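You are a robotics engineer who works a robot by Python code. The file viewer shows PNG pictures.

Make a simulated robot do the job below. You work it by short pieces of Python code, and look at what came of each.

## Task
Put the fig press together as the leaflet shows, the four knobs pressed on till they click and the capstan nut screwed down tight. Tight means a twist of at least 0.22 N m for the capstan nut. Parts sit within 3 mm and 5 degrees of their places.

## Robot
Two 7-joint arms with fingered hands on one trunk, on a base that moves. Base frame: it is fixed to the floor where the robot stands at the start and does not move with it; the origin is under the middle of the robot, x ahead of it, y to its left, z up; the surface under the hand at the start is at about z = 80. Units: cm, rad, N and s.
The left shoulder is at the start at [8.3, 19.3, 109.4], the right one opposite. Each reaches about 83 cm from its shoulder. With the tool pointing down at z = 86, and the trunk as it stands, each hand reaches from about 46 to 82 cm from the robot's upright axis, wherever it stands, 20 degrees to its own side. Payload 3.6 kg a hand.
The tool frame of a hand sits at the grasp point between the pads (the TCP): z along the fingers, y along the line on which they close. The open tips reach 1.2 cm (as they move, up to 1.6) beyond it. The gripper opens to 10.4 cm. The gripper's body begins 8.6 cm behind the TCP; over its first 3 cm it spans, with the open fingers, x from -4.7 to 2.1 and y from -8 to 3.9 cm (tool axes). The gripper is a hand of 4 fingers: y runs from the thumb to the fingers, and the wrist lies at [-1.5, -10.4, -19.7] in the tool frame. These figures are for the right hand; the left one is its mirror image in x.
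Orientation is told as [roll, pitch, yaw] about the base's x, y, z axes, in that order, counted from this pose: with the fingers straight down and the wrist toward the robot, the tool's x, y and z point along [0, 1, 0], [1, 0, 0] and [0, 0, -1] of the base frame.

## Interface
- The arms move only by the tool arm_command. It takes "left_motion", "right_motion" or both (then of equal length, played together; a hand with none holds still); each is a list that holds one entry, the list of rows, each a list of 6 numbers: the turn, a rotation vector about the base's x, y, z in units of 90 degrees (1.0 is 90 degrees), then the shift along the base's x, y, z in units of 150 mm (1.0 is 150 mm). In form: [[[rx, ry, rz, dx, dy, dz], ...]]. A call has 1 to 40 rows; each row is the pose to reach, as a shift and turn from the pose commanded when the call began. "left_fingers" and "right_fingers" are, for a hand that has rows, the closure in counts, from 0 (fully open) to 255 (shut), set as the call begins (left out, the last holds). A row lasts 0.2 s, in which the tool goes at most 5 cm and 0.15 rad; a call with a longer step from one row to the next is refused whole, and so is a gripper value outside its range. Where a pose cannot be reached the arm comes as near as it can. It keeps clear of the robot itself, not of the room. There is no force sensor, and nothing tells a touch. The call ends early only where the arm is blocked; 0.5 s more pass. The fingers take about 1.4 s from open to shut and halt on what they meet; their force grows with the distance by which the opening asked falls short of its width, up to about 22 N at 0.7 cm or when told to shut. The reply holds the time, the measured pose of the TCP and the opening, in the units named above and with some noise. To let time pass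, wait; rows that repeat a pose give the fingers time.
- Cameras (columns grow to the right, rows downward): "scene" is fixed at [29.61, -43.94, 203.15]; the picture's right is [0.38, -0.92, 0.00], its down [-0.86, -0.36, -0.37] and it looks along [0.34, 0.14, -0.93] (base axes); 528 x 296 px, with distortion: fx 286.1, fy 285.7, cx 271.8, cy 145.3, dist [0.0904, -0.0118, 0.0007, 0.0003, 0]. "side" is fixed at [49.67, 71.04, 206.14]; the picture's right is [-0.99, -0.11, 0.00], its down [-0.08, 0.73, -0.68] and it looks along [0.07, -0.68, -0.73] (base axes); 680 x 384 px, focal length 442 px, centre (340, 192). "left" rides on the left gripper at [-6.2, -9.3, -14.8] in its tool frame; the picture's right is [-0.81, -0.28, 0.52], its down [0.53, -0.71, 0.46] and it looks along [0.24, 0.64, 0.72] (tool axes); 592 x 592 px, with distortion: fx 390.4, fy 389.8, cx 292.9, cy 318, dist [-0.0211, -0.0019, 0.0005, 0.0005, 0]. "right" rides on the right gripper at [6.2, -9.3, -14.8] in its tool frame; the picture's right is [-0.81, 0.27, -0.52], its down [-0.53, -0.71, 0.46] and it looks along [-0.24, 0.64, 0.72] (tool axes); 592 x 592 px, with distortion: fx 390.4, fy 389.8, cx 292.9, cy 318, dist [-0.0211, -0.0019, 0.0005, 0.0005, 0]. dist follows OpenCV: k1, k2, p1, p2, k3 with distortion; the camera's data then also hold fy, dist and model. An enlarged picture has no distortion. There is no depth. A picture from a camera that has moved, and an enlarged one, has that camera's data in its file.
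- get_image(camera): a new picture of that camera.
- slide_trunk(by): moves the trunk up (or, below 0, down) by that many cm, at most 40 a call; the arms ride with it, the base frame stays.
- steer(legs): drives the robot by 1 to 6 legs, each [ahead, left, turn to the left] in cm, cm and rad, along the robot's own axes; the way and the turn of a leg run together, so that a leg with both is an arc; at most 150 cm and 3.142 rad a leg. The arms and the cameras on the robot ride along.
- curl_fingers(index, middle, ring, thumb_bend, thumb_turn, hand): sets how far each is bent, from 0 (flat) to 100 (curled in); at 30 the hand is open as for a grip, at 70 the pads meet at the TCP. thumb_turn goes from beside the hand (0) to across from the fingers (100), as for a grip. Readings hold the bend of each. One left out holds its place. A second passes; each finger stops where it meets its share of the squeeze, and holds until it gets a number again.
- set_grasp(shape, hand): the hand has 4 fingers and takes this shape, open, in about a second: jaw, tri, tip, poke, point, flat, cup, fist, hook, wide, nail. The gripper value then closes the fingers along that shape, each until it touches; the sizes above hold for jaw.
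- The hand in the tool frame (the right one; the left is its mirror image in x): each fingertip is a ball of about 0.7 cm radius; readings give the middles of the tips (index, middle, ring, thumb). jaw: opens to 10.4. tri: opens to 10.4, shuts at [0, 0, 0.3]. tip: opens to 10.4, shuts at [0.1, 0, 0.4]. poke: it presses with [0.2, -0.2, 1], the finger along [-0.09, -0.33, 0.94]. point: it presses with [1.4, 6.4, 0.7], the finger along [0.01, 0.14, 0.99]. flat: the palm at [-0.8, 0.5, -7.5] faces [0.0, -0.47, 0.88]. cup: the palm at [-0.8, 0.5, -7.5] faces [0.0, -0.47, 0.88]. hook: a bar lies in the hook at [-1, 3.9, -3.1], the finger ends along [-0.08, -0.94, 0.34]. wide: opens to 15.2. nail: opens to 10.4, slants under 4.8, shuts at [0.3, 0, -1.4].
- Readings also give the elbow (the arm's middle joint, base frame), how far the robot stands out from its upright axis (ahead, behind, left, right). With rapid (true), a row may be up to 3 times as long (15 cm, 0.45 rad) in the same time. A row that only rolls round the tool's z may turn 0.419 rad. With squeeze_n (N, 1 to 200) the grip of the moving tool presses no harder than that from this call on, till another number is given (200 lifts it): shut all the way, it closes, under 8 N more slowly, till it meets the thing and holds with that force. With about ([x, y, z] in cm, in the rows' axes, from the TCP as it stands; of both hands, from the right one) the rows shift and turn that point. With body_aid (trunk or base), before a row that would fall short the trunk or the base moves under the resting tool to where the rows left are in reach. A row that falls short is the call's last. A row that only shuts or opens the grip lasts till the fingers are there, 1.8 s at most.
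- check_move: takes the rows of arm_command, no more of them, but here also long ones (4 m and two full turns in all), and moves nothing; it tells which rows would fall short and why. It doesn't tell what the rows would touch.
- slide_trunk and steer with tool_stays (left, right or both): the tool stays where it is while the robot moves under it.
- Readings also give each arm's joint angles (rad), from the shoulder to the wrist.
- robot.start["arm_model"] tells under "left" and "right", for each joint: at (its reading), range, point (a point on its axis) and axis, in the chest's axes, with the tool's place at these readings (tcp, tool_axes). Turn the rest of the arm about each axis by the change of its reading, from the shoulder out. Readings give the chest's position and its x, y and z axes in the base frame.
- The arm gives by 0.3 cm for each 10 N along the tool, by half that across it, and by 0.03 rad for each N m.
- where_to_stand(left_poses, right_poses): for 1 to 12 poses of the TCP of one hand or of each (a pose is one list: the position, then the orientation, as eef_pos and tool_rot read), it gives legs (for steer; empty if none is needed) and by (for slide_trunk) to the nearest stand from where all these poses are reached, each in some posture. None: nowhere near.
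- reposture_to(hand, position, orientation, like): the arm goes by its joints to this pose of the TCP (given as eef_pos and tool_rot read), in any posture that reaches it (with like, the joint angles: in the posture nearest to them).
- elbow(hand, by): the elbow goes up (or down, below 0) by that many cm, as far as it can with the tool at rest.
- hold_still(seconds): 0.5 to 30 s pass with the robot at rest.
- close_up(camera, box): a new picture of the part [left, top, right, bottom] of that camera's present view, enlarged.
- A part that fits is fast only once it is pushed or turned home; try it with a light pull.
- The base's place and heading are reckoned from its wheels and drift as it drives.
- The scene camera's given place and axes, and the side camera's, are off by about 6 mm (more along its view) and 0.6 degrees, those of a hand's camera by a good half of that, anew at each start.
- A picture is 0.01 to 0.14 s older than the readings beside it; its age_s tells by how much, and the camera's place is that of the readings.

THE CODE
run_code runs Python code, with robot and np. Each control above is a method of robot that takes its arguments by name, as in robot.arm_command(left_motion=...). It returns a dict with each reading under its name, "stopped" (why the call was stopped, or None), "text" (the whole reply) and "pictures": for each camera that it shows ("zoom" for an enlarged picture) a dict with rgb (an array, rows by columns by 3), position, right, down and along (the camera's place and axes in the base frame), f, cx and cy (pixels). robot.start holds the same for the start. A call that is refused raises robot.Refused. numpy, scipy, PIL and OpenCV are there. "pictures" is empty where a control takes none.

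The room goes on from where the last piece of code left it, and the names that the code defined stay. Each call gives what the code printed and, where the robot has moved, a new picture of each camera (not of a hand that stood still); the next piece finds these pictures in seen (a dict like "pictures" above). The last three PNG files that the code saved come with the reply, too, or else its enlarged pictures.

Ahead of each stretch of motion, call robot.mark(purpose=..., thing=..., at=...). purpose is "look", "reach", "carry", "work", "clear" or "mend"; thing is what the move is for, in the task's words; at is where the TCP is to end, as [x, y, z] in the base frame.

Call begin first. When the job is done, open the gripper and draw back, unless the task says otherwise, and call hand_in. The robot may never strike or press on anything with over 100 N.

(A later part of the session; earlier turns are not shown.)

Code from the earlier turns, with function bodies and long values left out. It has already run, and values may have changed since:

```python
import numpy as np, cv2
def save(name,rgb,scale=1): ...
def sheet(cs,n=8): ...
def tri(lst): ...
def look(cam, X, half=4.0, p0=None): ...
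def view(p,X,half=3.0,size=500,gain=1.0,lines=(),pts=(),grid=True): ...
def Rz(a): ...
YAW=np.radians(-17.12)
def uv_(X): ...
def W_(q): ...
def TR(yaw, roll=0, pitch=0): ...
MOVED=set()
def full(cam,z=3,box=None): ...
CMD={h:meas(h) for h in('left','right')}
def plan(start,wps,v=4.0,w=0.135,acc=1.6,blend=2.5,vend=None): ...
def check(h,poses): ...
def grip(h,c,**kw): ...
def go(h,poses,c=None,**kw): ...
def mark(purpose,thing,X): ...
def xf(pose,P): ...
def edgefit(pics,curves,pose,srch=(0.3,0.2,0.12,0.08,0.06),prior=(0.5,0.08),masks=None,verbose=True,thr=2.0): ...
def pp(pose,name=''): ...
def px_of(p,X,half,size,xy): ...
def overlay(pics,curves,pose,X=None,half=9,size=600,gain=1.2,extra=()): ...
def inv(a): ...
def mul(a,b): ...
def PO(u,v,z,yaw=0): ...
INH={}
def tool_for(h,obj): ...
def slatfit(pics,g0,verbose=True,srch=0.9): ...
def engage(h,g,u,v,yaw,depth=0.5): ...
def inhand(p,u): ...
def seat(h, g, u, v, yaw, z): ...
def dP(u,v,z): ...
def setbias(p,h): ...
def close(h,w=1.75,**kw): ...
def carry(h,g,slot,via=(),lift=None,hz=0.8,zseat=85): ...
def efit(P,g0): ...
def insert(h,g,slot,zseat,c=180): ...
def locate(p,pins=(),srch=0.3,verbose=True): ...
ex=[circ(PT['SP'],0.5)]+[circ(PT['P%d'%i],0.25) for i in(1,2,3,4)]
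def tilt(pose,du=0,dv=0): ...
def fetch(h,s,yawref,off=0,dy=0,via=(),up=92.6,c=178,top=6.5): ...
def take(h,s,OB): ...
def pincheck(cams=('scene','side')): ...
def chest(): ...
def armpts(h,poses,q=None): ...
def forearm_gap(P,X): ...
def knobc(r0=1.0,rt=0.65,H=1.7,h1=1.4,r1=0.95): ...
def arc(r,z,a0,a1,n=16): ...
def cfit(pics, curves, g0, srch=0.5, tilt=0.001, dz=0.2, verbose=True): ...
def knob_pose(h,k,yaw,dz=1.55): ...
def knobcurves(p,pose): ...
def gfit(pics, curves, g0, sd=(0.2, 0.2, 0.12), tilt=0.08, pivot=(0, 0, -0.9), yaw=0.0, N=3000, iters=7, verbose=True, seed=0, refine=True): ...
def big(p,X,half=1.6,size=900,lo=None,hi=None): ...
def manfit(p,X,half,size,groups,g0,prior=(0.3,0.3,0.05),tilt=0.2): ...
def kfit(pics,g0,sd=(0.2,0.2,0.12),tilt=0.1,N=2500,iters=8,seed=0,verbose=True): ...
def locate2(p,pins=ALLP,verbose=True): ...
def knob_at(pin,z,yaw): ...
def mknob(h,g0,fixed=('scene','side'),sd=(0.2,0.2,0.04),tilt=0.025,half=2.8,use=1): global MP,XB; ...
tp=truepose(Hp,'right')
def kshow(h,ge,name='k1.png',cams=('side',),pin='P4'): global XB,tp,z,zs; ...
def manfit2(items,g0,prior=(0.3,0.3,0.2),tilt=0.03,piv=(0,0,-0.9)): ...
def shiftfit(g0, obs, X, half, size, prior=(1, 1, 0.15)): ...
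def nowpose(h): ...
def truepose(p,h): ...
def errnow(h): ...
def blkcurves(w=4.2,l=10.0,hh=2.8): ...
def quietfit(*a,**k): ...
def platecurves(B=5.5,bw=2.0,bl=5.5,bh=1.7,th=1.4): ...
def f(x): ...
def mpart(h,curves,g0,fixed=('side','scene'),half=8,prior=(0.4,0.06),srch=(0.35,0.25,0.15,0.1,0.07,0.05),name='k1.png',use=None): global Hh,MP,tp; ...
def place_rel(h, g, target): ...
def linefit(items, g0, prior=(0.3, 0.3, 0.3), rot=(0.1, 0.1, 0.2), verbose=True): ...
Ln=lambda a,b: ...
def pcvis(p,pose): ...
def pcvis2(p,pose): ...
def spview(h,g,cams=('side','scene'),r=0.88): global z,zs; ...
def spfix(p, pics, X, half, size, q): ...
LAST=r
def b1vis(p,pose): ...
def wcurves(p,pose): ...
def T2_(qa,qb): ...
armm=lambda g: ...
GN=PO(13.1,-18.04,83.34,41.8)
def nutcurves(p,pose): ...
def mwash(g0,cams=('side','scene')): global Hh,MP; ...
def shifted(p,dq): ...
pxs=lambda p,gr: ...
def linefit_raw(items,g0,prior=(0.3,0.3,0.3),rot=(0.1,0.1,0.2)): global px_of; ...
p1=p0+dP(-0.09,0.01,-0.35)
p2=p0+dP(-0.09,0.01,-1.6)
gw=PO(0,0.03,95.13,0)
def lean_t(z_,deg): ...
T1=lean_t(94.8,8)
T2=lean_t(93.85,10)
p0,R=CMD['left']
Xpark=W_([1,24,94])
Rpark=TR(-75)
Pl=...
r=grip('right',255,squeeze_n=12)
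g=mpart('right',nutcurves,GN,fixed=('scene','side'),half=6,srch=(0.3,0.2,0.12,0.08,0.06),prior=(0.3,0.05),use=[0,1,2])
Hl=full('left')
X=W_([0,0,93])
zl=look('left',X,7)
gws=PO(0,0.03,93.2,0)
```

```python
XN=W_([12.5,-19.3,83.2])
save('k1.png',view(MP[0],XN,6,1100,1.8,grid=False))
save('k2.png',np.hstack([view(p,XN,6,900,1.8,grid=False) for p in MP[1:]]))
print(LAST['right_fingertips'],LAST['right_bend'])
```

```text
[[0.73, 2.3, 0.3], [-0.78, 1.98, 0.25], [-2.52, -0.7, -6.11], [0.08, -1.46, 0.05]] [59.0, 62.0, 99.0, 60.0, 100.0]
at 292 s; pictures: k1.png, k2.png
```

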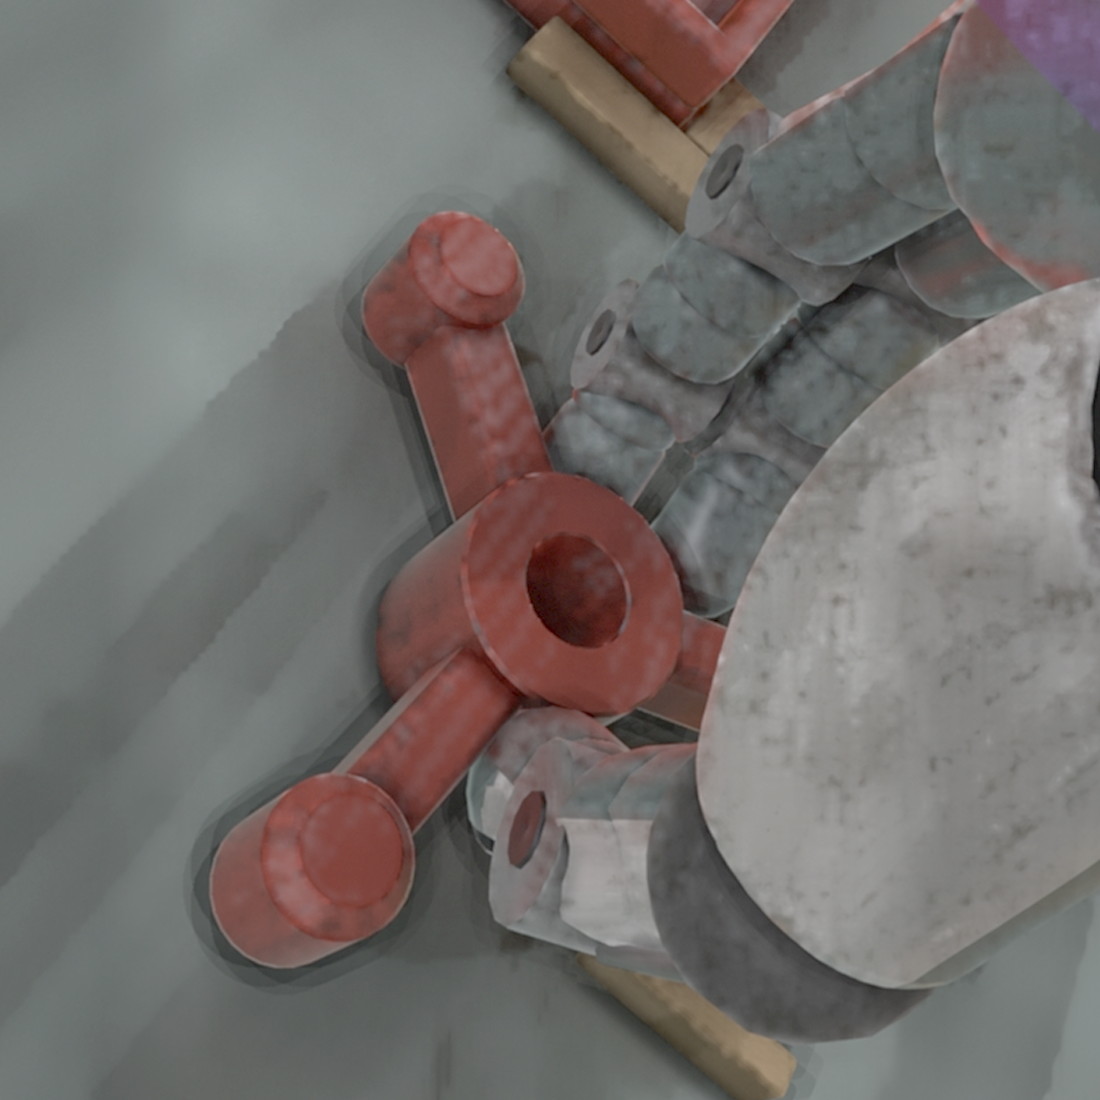

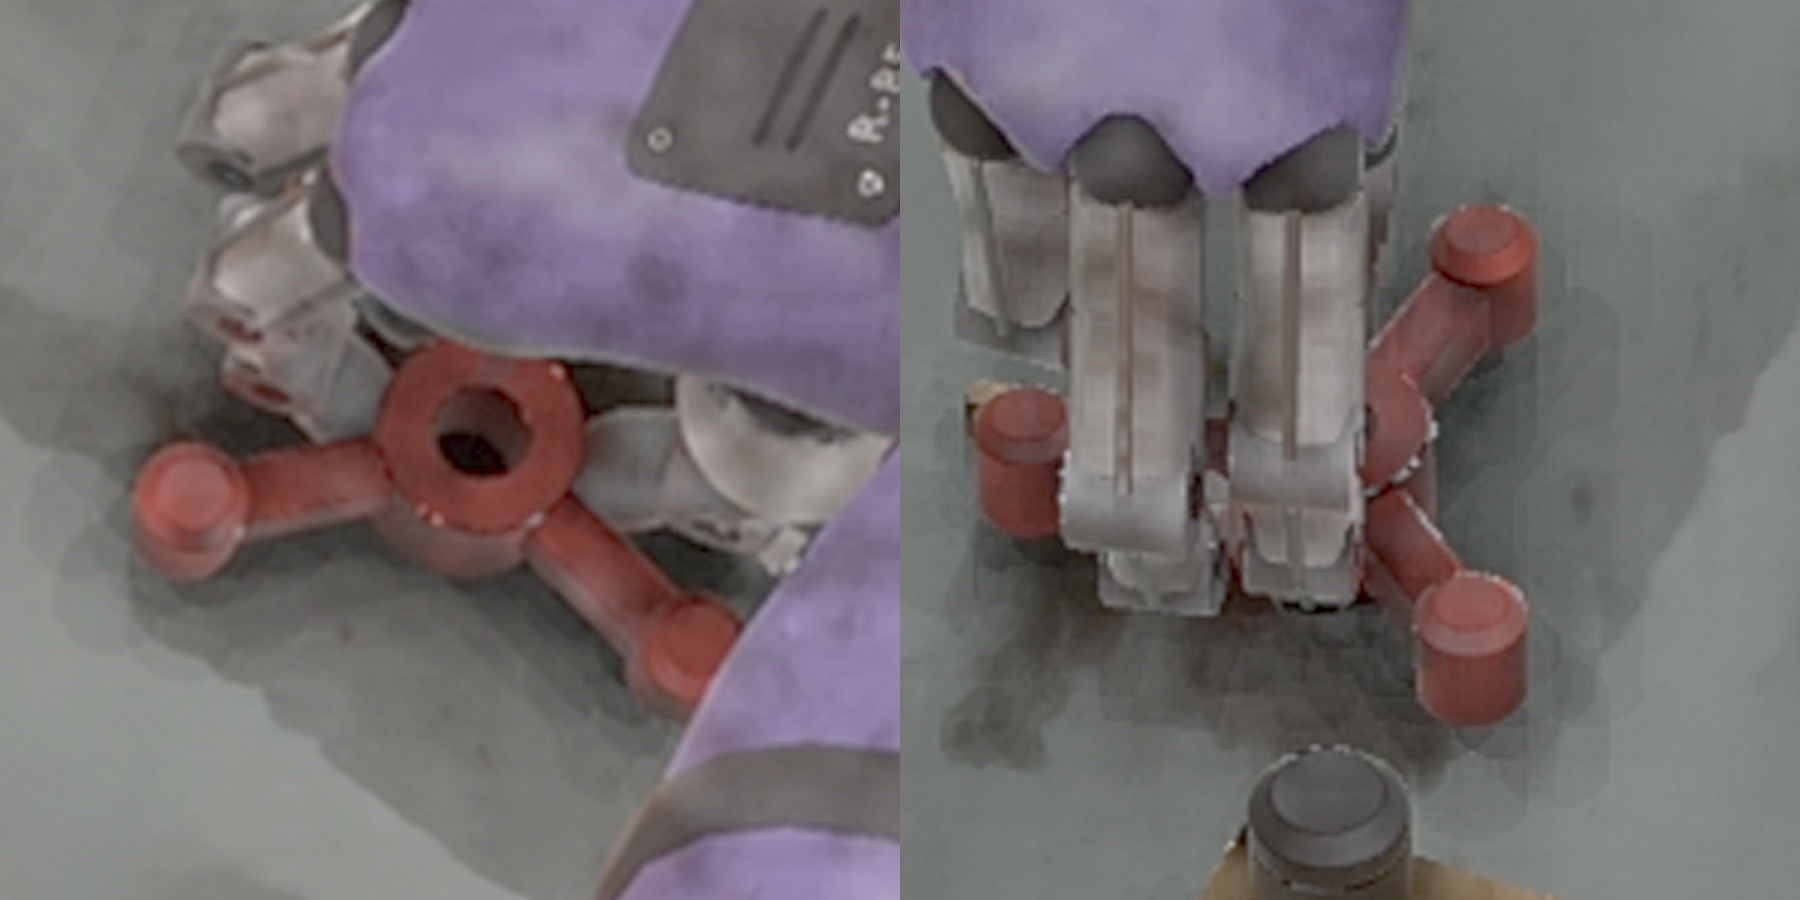

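```python
hub=tri([(MP[0],px_of(MP[0],XN,6,1100,(578,590))),(MP[2-1],px_of(MP[1],XN,6,900,(482,433)))])[0]; print(uv_(hub))
kb=tri([(MP[1],px_of(MP[1],XN,6,900,(192,492))),(MP[2],px_of(MP[2],XN,6,900,(572,601)))])[0]; print(uv_(kb))
d=uv_(kb)-uv_(hub); ya=np.degrees(np.arctan2(d[1],d[0]))-120; print(ya)
g=edgefit(MP,nutcurves,(hub,Rz(YAW+np.radians(ya))),srch=(0.25,0.15,0.1,0.07,0.05),prior=(0.2,0.05)); pp(g)
print('in hand',mul(inv(tp),g)[0].round(2))
for t in LAST['right_fingertips']:
    q=xf(inv(g),xf(tp,np.array(t))); print('tip in nut: r %.2f ang %.0f z %.2f'%(np.hypot(q[0],q[1]),np.degrees(np.arctan2(q[1],q[0])),q[2]))
rails=[rect_ for rect_ in ([W_([15.5,v_-0.25,82.35]),W_([18.1,v_-0.25,82.35]),W_([18.1,v_+0.25,82.35]),W_([15.5,v_+0.25,82.35]),W_([15.5,v_-0.25,82.35])] for v_ in(-19.5,-21.47))]
save('k1.png',sheet(overlay(MP,nutcurves,g,half=6,size=640,extra=[np.array(x) for x in rails]),3))
```

```text
[ 12.974 -19.487  83.24 ]
[  9.714 -17.043  83.62 ]
23.135338353693868
inliers ['right 103/180', 'scene 107/203', 'side 115/214'] sd [0.004 0.004 0.006] [0.12 0.14 0.07]
 pos [ 12.967 -19.509  83.256] yaw 22.85 up-axis lean deg (u,v) [-0.11 -0.2 ]
in hand [ 0.56  0.38 -0.18]
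tip in nut: r 1.93 ang 84 z -0.49
tip in nut: r 2.09 ang 39 z -0.44
tip in nut: r 3.28 ang -30 z 5.92
tip in nut: r 1.90 ang -86 z -0.23
at 292 s; pictures: k1.png
```

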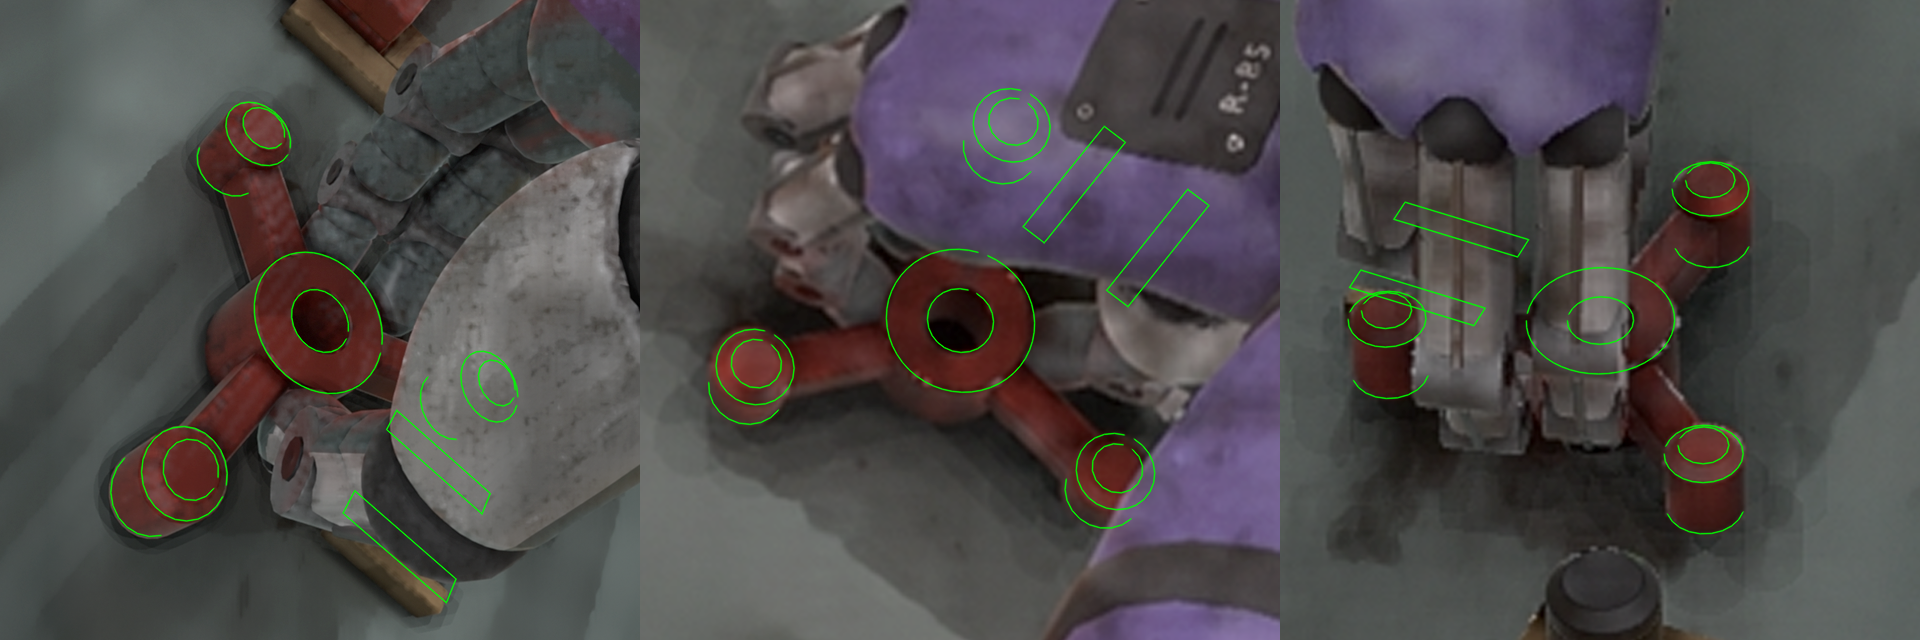

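```python
g0=g; INH['right']=mul(inv(tp),g); I0=INH['right']
p0,R=CMD['right']
mark('carry','capstan nut',W_([0,0,98]))
r=go('right',plan(CMD['right'],[(p0+dP(0,0,2.5),R,0.6)])); errnow('right'); print(r['right_fingertips'])
g=mpart('right',nutcurves,None,fixed=('scene','side'),half=6,srch=(0.3,0.2,0.12,0.08,0.06),prior=(0.3,0.05))
def tipsin(g):
    for t in [LAST['right_fingertips'][i] for i in(0,1,3)]:
        q=xf(inv(g),xf(tp,np.array(t))); print('tip in nut: r %.2f ang %.0f z %.2f'%(np.hypot(q[0],q[1]),np.degrees(np.arctan2(q[1],q[0])),q[2]))
tipsin(g)
```

```text
right n=5 t=293.3 pos(press) [ 13.64 -19.95  85.49] err [ 0.04 -0.03 -0.18] rot err mrad [ 3. -4.  1.] w 2.06 q [ 1.58  0.46 -1.16  0.63  1.83 -1.49 -1.74]
NOTE ["right joints allow a turn about the tool's z of: [4.014, 0.0]"]
right err now [ 0.17  0.07 -0.08]
[[0.88, 1.93, 0.35], [-0.94, 1.49, 0.33], [-2.44, -0.38, -6.57], [0.22, -1.65, 0.27]]
cage edges 106/113 dv [-0.02  0.1  -0.  ] [-0.   0.1  0.5]
hand offset [ 0.23  0.01 -0.13]
inliers ['right 48/125', 'scene 63/190', 'side 70/193'] sd [0.005 0.005 0.007] [0.15 0.16 0.08]
 pos [ 13.061 -19.722  85.646] yaw 22.95 up-axis lean deg (u,v) [-0.88 -2.98]
in hand [ 0.72  0.34 -0.11]
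tip in nut: r 1.57 ang 85 z -0.53
tip in nut: r 1.99 ang 23 z -0.54
tip in nut: r 2.07 ang -88 z -0.30
at 293 s; pictures: scene, right, side, k1.png
```

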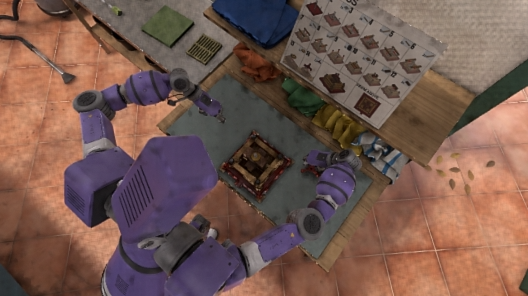

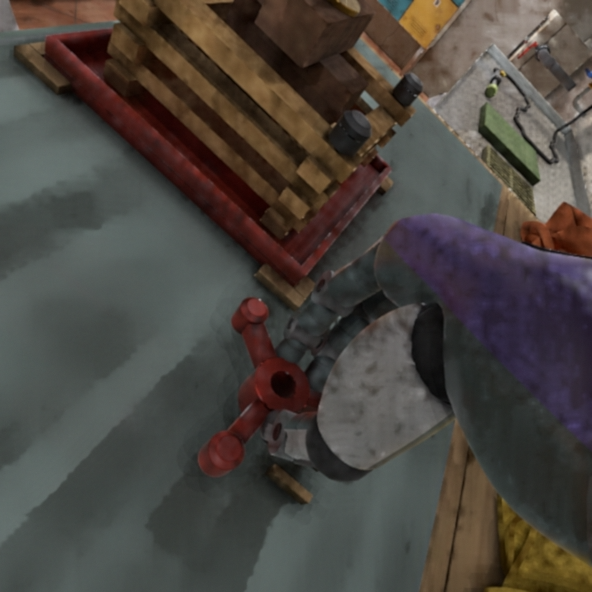

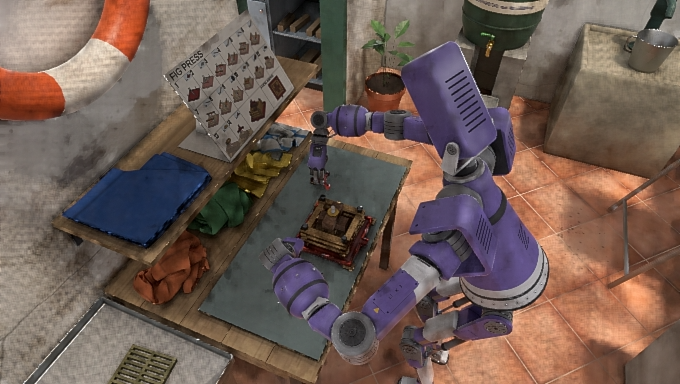

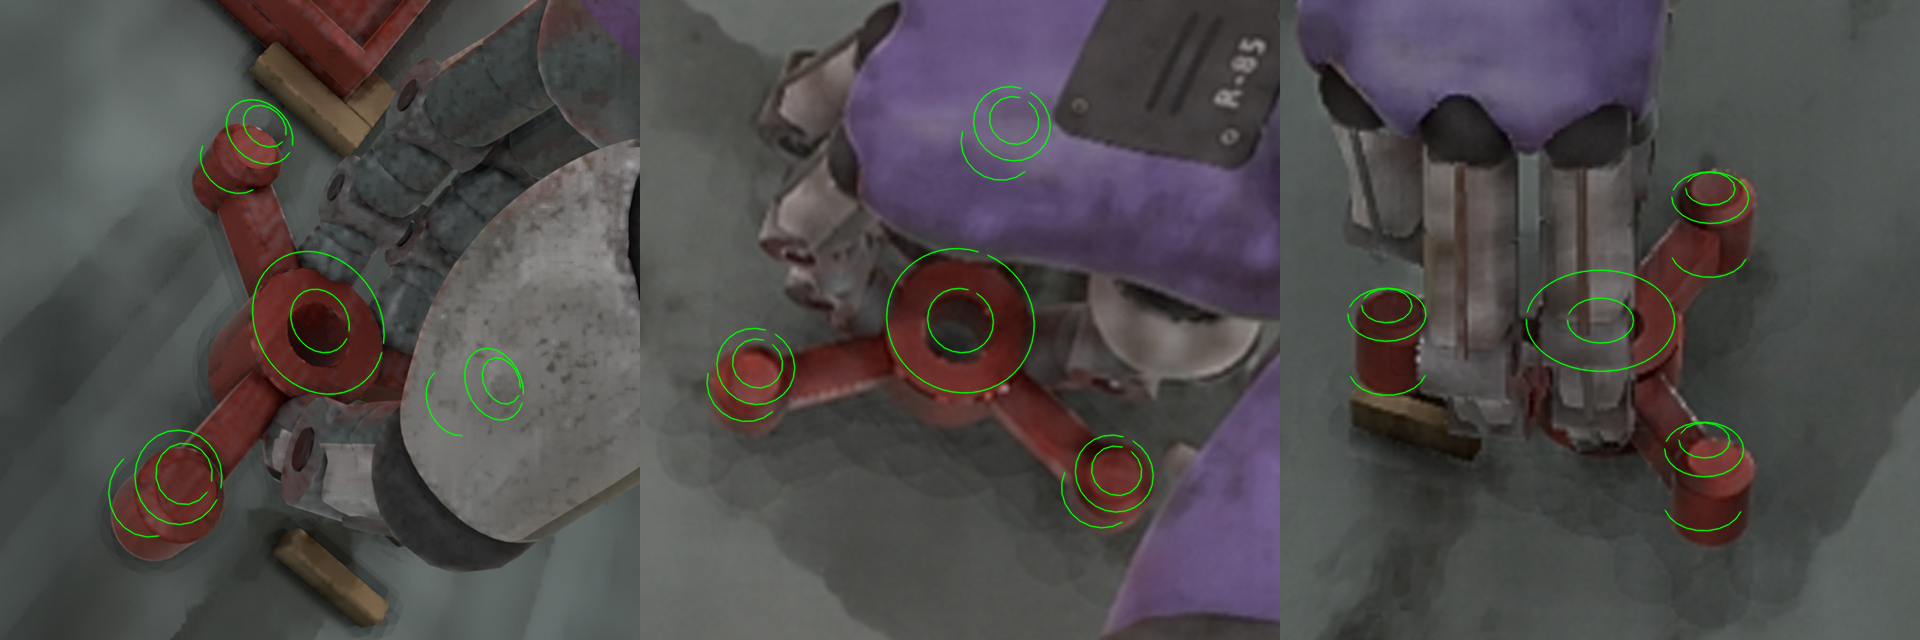

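```python
g=edgefit(MP,nutcurves,(g[0]+dP(-0.18,-0.15,-0.05),Rz(YAW+np.radians(25))),srch=(0.25,0.15,0.1,0.07,0.05),prior=(0.3,0.08)); pp(g); print('in hand',mul(inv(tp),g)[0].round(2))
tipsin(g)
save('k1.png',sheet(overlay(MP,nutcurves,g,half=6,size=640),3))
save('k2.png',view(MP[0],g[0],5,1000,1.8,grid=False))
print(LAST['right_bend'])
```

```text
inliers ['right 36/94', 'scene 118/194', 'side 115/210'] sd [0.005 0.004 0.007] [0.17 0.18 0.09]
 pos [ 12.903 -19.811  85.538] yaw 24.15 up-axis lean deg (u,v) [-2.65 -2.44]
in hand [ 0.89  0.29 -0.  ]
tip in nut: r 1.63 ang 78 z -0.40
tip in nut: r 2.17 ang 21 z -0.47
tip in nut: r 2.05 ang -84 z -0.25
[60.0, 64.0, 100.0, 62.0, 100.0]
at 293 s; pictures: k1.png, k2.png
```

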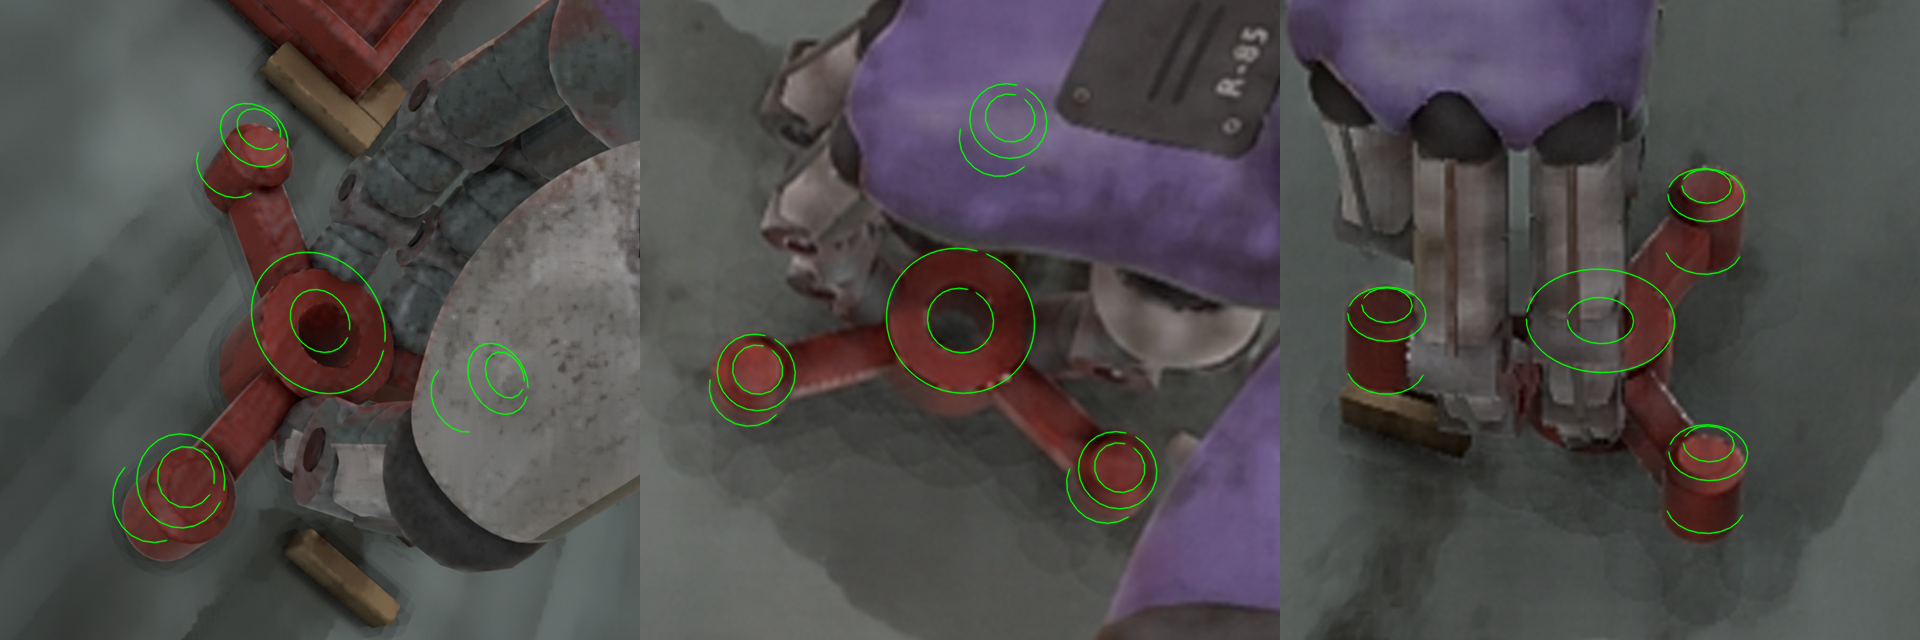

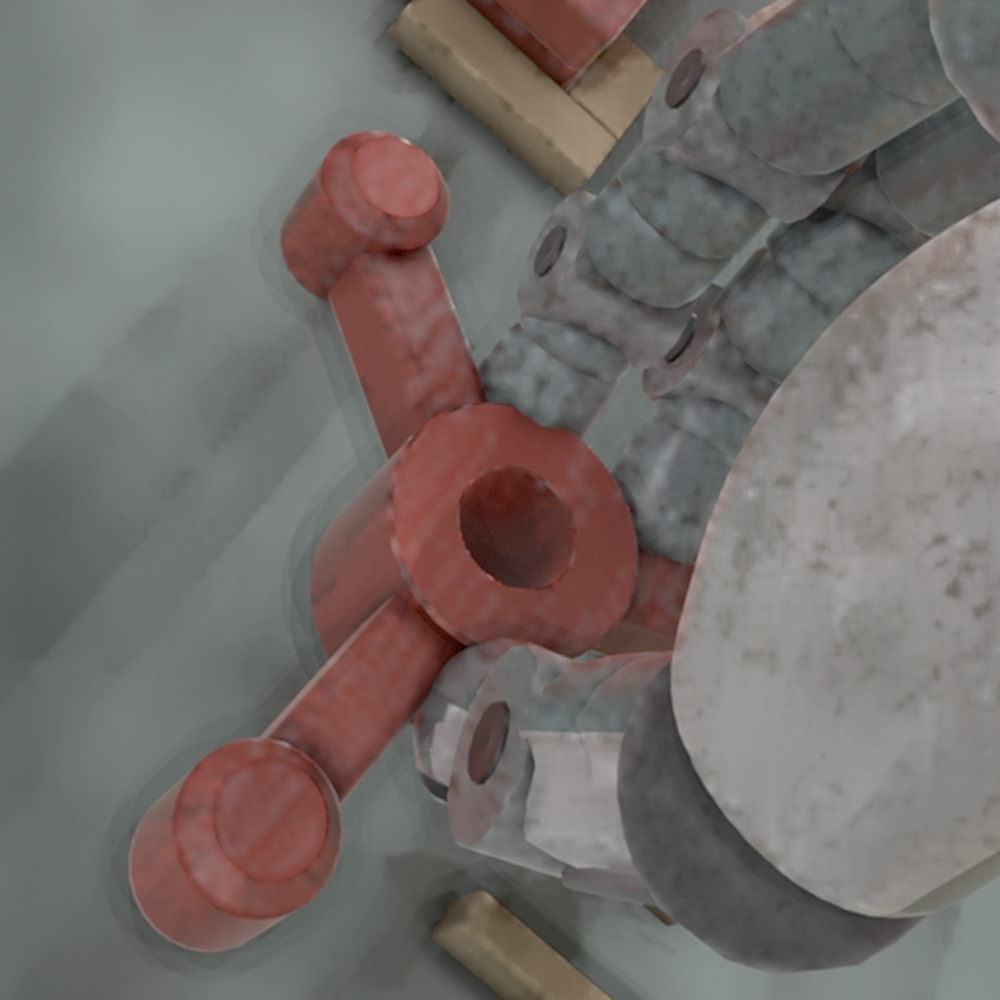

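```python
Hh=full('right'); locate2(Hh); tp=truepose(Hh,'right'); XN=g[0].copy()
MP=[Hh,look('scene',XN,6),look('side',XN,6)]
gh=edgefit(MP[:1],nutcurves,(g[0]+dP(0.05,-0.25,-0.05),g[1]),srch=(0.25,0.15,0.1,0.07,0.05),prior=(0.3,0.08)); pp(gh); print('in hand',mul(inv(tp),gh)[0].round(2))
gf=edgefit(MP[1:],nutcurves,g,srch=(0.25,0.15,0.1,0.07,0.05),prior=(0.3,0.08)); pp(gf)
tipsin(gh)
save('k1.png',sheet(overlay(MP,nutcurves,gh,half=6,size=640)+overlay(MP,nutcurves,gf,half=6,size=640),3))
print(robot.get_image(camera='right')['text'][:600])
```

```text
cage edges 98/109 dv [-0.01  0.08  0.  ] [-0.3 -0.   0.2]
inliers ['right 55/115'] sd [0.013 0.018 0.034] [0.31 0.29 0.12]
 pos [ 13.116 -19.898  85.322] yaw 23.35 up-axis lean deg (u,v) [-3.86 -3.21]
in hand [0.69 0.15 0.22]
inliers ['scene 118/197', 'side 131/215'] sd [0.006 0.008 0.012] [0.19 0.21 0.11]
 pos [ 12.926 -19.79   85.463] yaw 23.60 up-axis lean deg (u,v) [-4.31 -0.45]
tip in nut: r 1.78 ang 85 z -0.19
tip in nut: r 2.10 ang 28 z -0.29
tip in nut: r 1.86 ang -87 z -0.01
taken
at 293 s; pictures: k1.png
```

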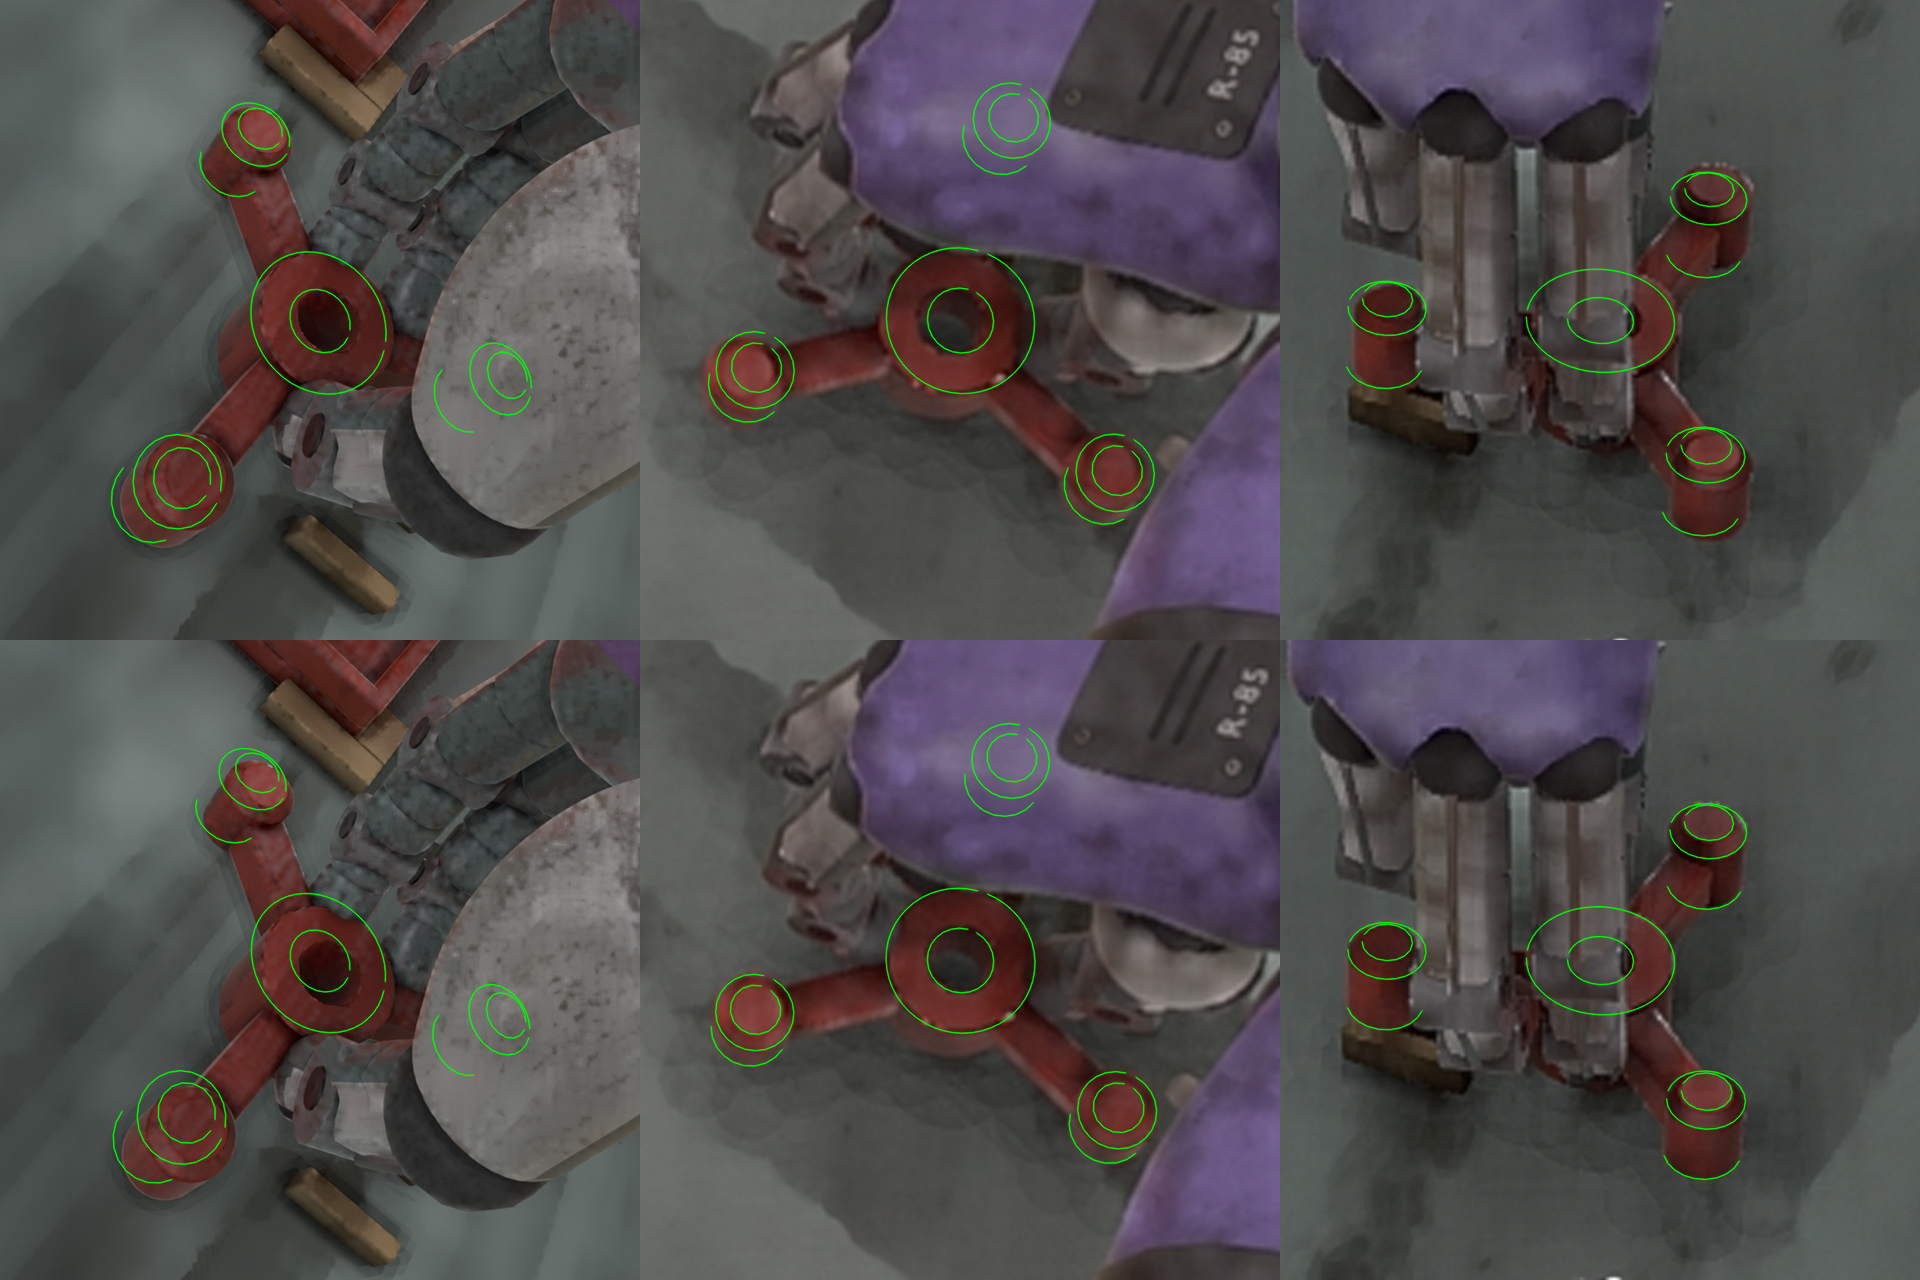

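```python
p0,R=CMD['right']; print(uv_(p0))
pa=np.r_[(p0+dP(0,0.25,0))[:2],83.45]; pb=np.r_[pa[:2],82.72]
mark('mend','capstan nut',pb)
r=go('right',plan(CMD['right'],[(pa,R,0.8)])); errnow('right')
r=go('right',plan(CMD['right'],[(pb,R,0.3)]),c=255,squeeze_n=2.5); errnow('right'); print(r['right_fingertips'])
def mnut(g0,fixed=('scene','side'),use=(1,2),extra_cam=None,srch=(0.3,0.2,0.12,0.08,0.06),half=6):
    global Hh,tp,MP
    Hh=full('right'); locate2(Hh,verbose=False); tp=truepose(Hh,'right')
    MP=[Hh]+[look(c,g0[0],half) for c in fixed]
    g=edgefit([MP[i] for i in use],nutcurves,g0,srch=srch,prior=(0.3,0.06)); pp(g); print('in cmd hand',mul(inv(CMD['right']),g)[0].round(2))
    save('k1.png',sheet(overlay(MP,nutcurves,g,half=half,size=640,extra=ex),len(MP)))
    return g
g=mnut(PO(12.93,-19.55,83.3,23.5)); tipsin(g)
```

```text
[ 13.605 -19.916  85.67 ]
right n=3 t=294.1 pos(press) [ 13.52 -19.93  83.37] err [-0.08 -0.27 -0.08] rot err mrad [ 4. -1.  1.] w 2.08 q [ 1.57  0.41 -1.15  0.53  1.82 -1.48 -1.8 ]
NOTE ["right joints allow a turn about the tool's z of: [3.84, 0.0]"]
right err now [-0.05 -0.07 -0.11]
right n=3 t=295.2 pos(press) [ 13.56 -19.63  82.82] err [-0.05  0.04  0.1 ] rot err mrad [ 5. -3.  2.] w 2.26 q [ 1.56  0.39 -1.15  0.49  1.81 -1.47 -1.83]
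NOTE ["right joints allow a turn about the tool's z of: [3.84, 0.0]"]
right err now [ 0.   -0.1   0.06]
[[0.82, 1.76, 0.46], [-0.94, 1.49, 0.33], [-2.54, -0.52, -6.25], [0.1, -1.75, 0.19]]
inliers ['scene 115/198', 'side 126/218'] sd [0.006 0.008 0.012] [0.18 0.21 0.11]
 pos [ 12.949 -19.687  83.323] yaw 24.00 up-axis lean deg (u,v) [-0.06 -0.18]
in cmd hand [ 0.65  0.11 -0.6 ]
tip in nut: r 1.65 ang 88 z -0.96
tip in nut: r 2.00 ang 31 z -0.83
tip in nut: r 1.93 ang -90 z -0.68
at 295 s; pictures: scene, right, side, k1.png
```

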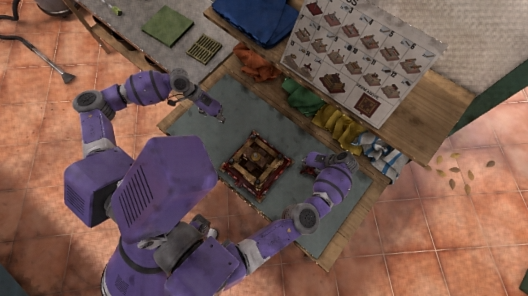

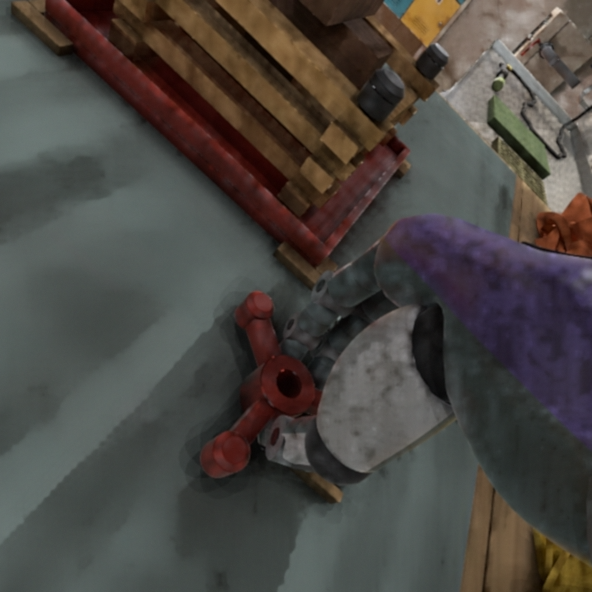

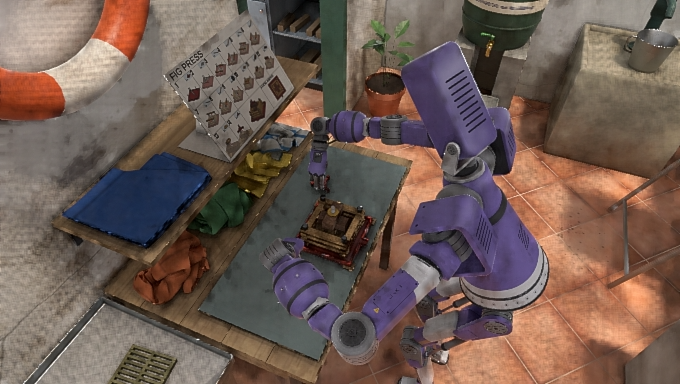

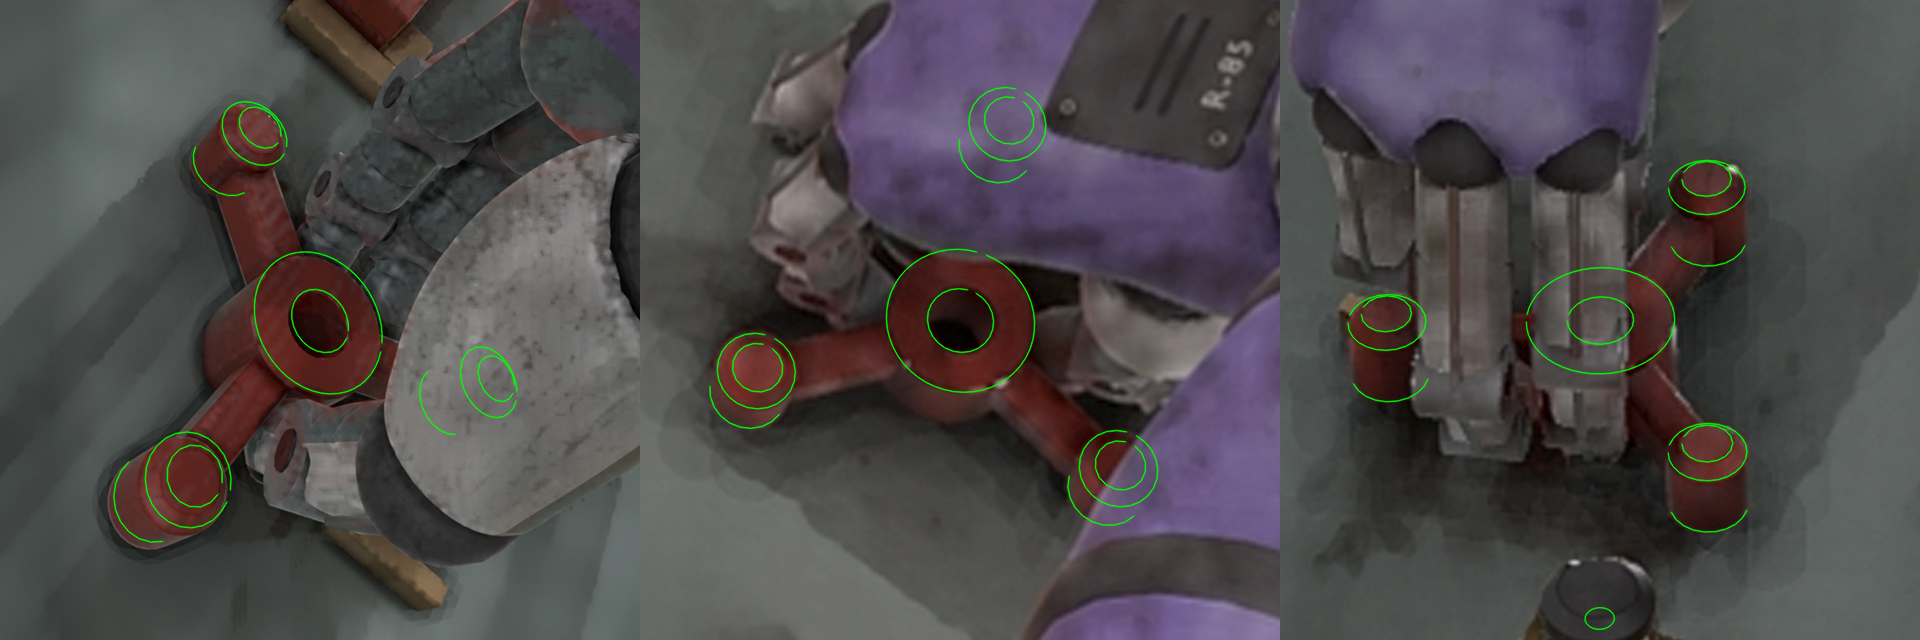

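```python
p0,R=CMD['right']
mark('carry','capstan nut',W_([0,0,98]))
r=go('right',[(p0+dP(0,0,0.05),R),(p0+dP(0,0,0.1),R)]+plan((p0+dP(0,0,0.1),R),[(p0+dP(0,0,3.0),R,0.7)]),c=255,squeeze_n=16); errnow('right'); print(r['right_fingertips'])
g=mnut(PO(12.95,-19.7,86.05,24)); tipsin(g)
```

```text
right n=7 t=297.1 pos(press) [ 13.61 -19.75  85.37] err [ 0.01 -0.08 -0.35] rot err mrad [ 2. -2.  1.] w 2.01 q [ 1.6   0.46 -1.21  0.63  1.87 -1.47 -1.74]
NOTE ["right joints allow a turn about the tool's z of: [4.014, -0.175]"]
right err now [ 0.22 -0.01 -0.29]
[[0.82, 1.76, 0.46], [-0.94, 1.49, 0.33], [-2.51, -0.43, -6.59], [0.11, -1.68, 0.15]]
inliers ['scene 122/189', 'side 122/219'] sd [0.006 0.008 0.012] [0.19 0.21 0.11]
 pos [ 12.897 -19.612  85.992] yaw 22.66 up-axis lean deg (u,v) [-2.44  1.21]
in cmd hand [ 0.68  0.2  -0.27]
tip in nut: r 1.57 ang 79 z -0.92
tip in nut: r 2.19 ang 25 z -0.87
tip in nut: r 2.01 ang -80 z -0.74
at 297 s; pictures: scene, right, side, k1.png
```

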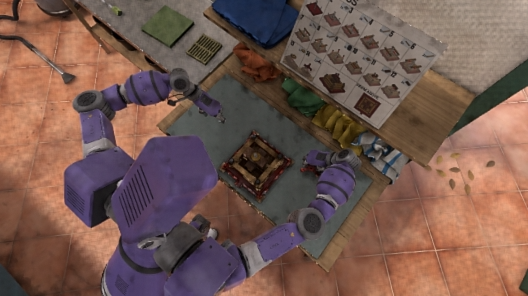

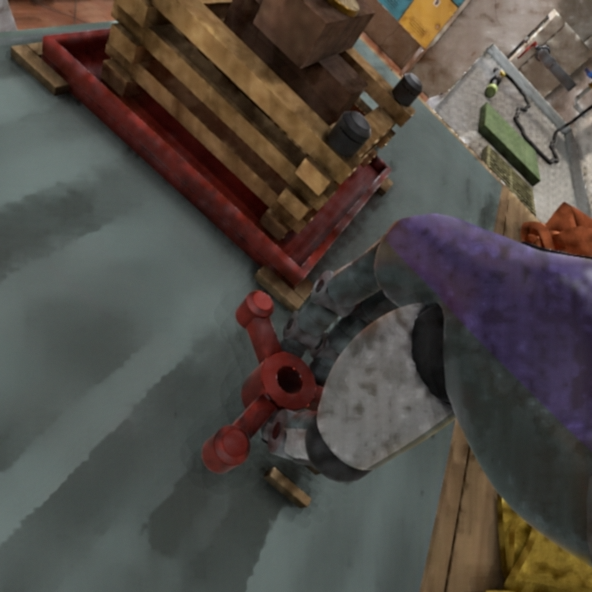

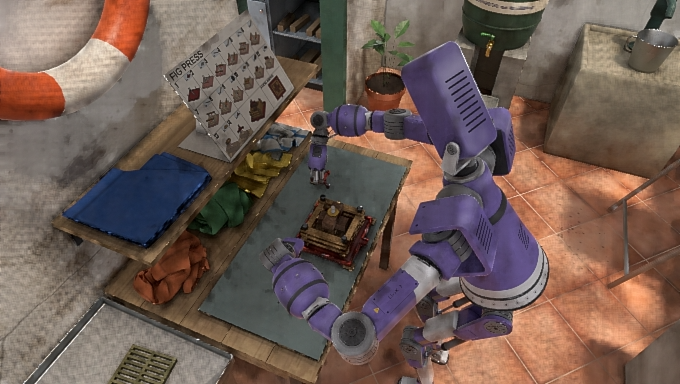

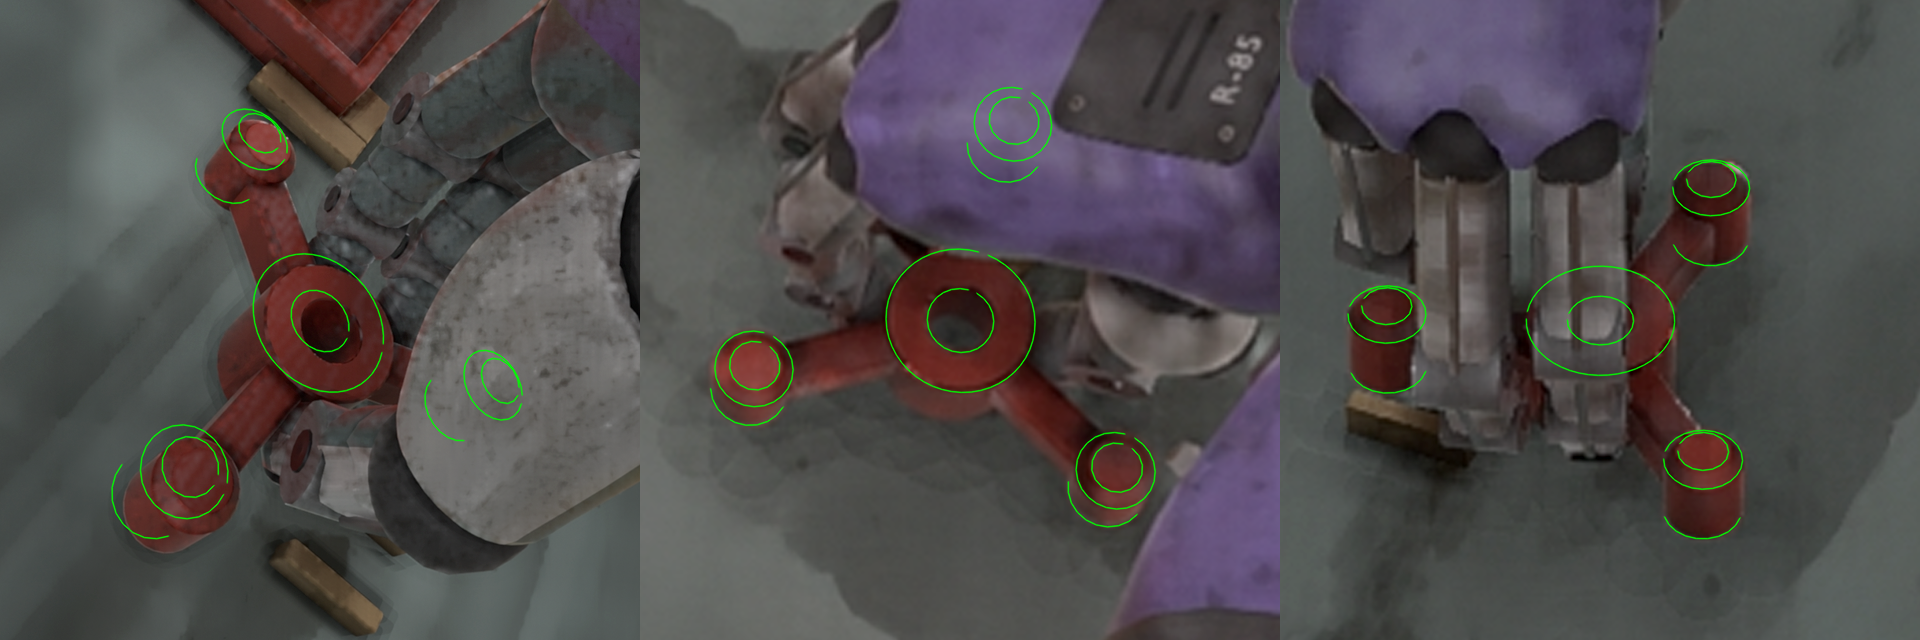

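```python
INH['right']=mul(inv(CMD['right']),g); g_pick=g
def nut_at(z_,handyaw): return PO(0,0.03,z_,22.66+(handyaw-101.8))
p0,R=CMD['right']
for y0 in(130,150,170,190):
    T=tool_for('right',nut_at(98.9,y0))
    P=plan(CMD['right'],[(p0+dP(-0.5,0.3,8),R),(W_([6,-9,100]),TR((101.8+y0)/2)),T],w=0.14)
    turn=[tool_for('right',nut_at(98.0,y)) for y in np.arange(y0,-100,-15)]
    print(y0,len(P),check('right',P[::2]+[P[-1]]+turn)[:420].replace('\n',' | '))
```

```text
130 11 right hand would fall short: row 22, 23 (row 22: joint 6, 7 at its end (1 is at the shoulder); short by 0.1 cm and 0.436 rad; another posture of the arm reaches the last pose; with body_aid the robot looks for a place from which the rows are in reach) | right fingertips at the last pose, as now bent (base frame): [[61.5, -25.6, 97.3], [60.0, -24.6, 97.3], [59.1, -22.0, 104.1], [62.1, -22.1, 97.3]]
150 11 right hand would fall short: row 24 (row 24: joint 6, 7 at its end (1 is at the shoulder); short by 0.2 cm and 0.244 rad; another posture of the arm reaches the last pose; with body_aid the robot looks for a place from which the rows are in reach) | right fingertips at the last pose, as now bent (base frame): [[61.7, -25.7, 97.3], [60.1, -24.8, 97.3], [58.9, -22.2, 104.1], [61.9, -22.1, 97.3]]
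170 13 right hand would fall short: row 26 (row 26: joint 6, 7 at its end (1 is at the shoulder); short by 0.1 cm and 0.349 rad; another posture of the arm reaches the last pose; with body_aid the robot looks for a place from which the rows are in reach) | right fingertips at the last pose, as now bent (base frame): [[61.8, -25.7, 97.3], [60.1, -24.9, 97.3], [58.7, -22.5, 104.1], [61.7, -22.1, 97.3]]
190 15 right hand would fall short: row 28, 29 (row 28: joint 6, 7 at its end (1 is at the shoulder); short by 0.1 cm and 0.436 rad; another posture of the arm reaches the last pose; with body_aid the robot looks for a place from which the rows are in reach) | right fingertips at the last pose, as now bent (base frame): [[61.5, -25.6, 97.3], [60.0, -24.6, 97.3], [59.1, -22.0, 104.1], [62.1, -22.1, 97.3]]
at 297 s; pictures: scene, side
```

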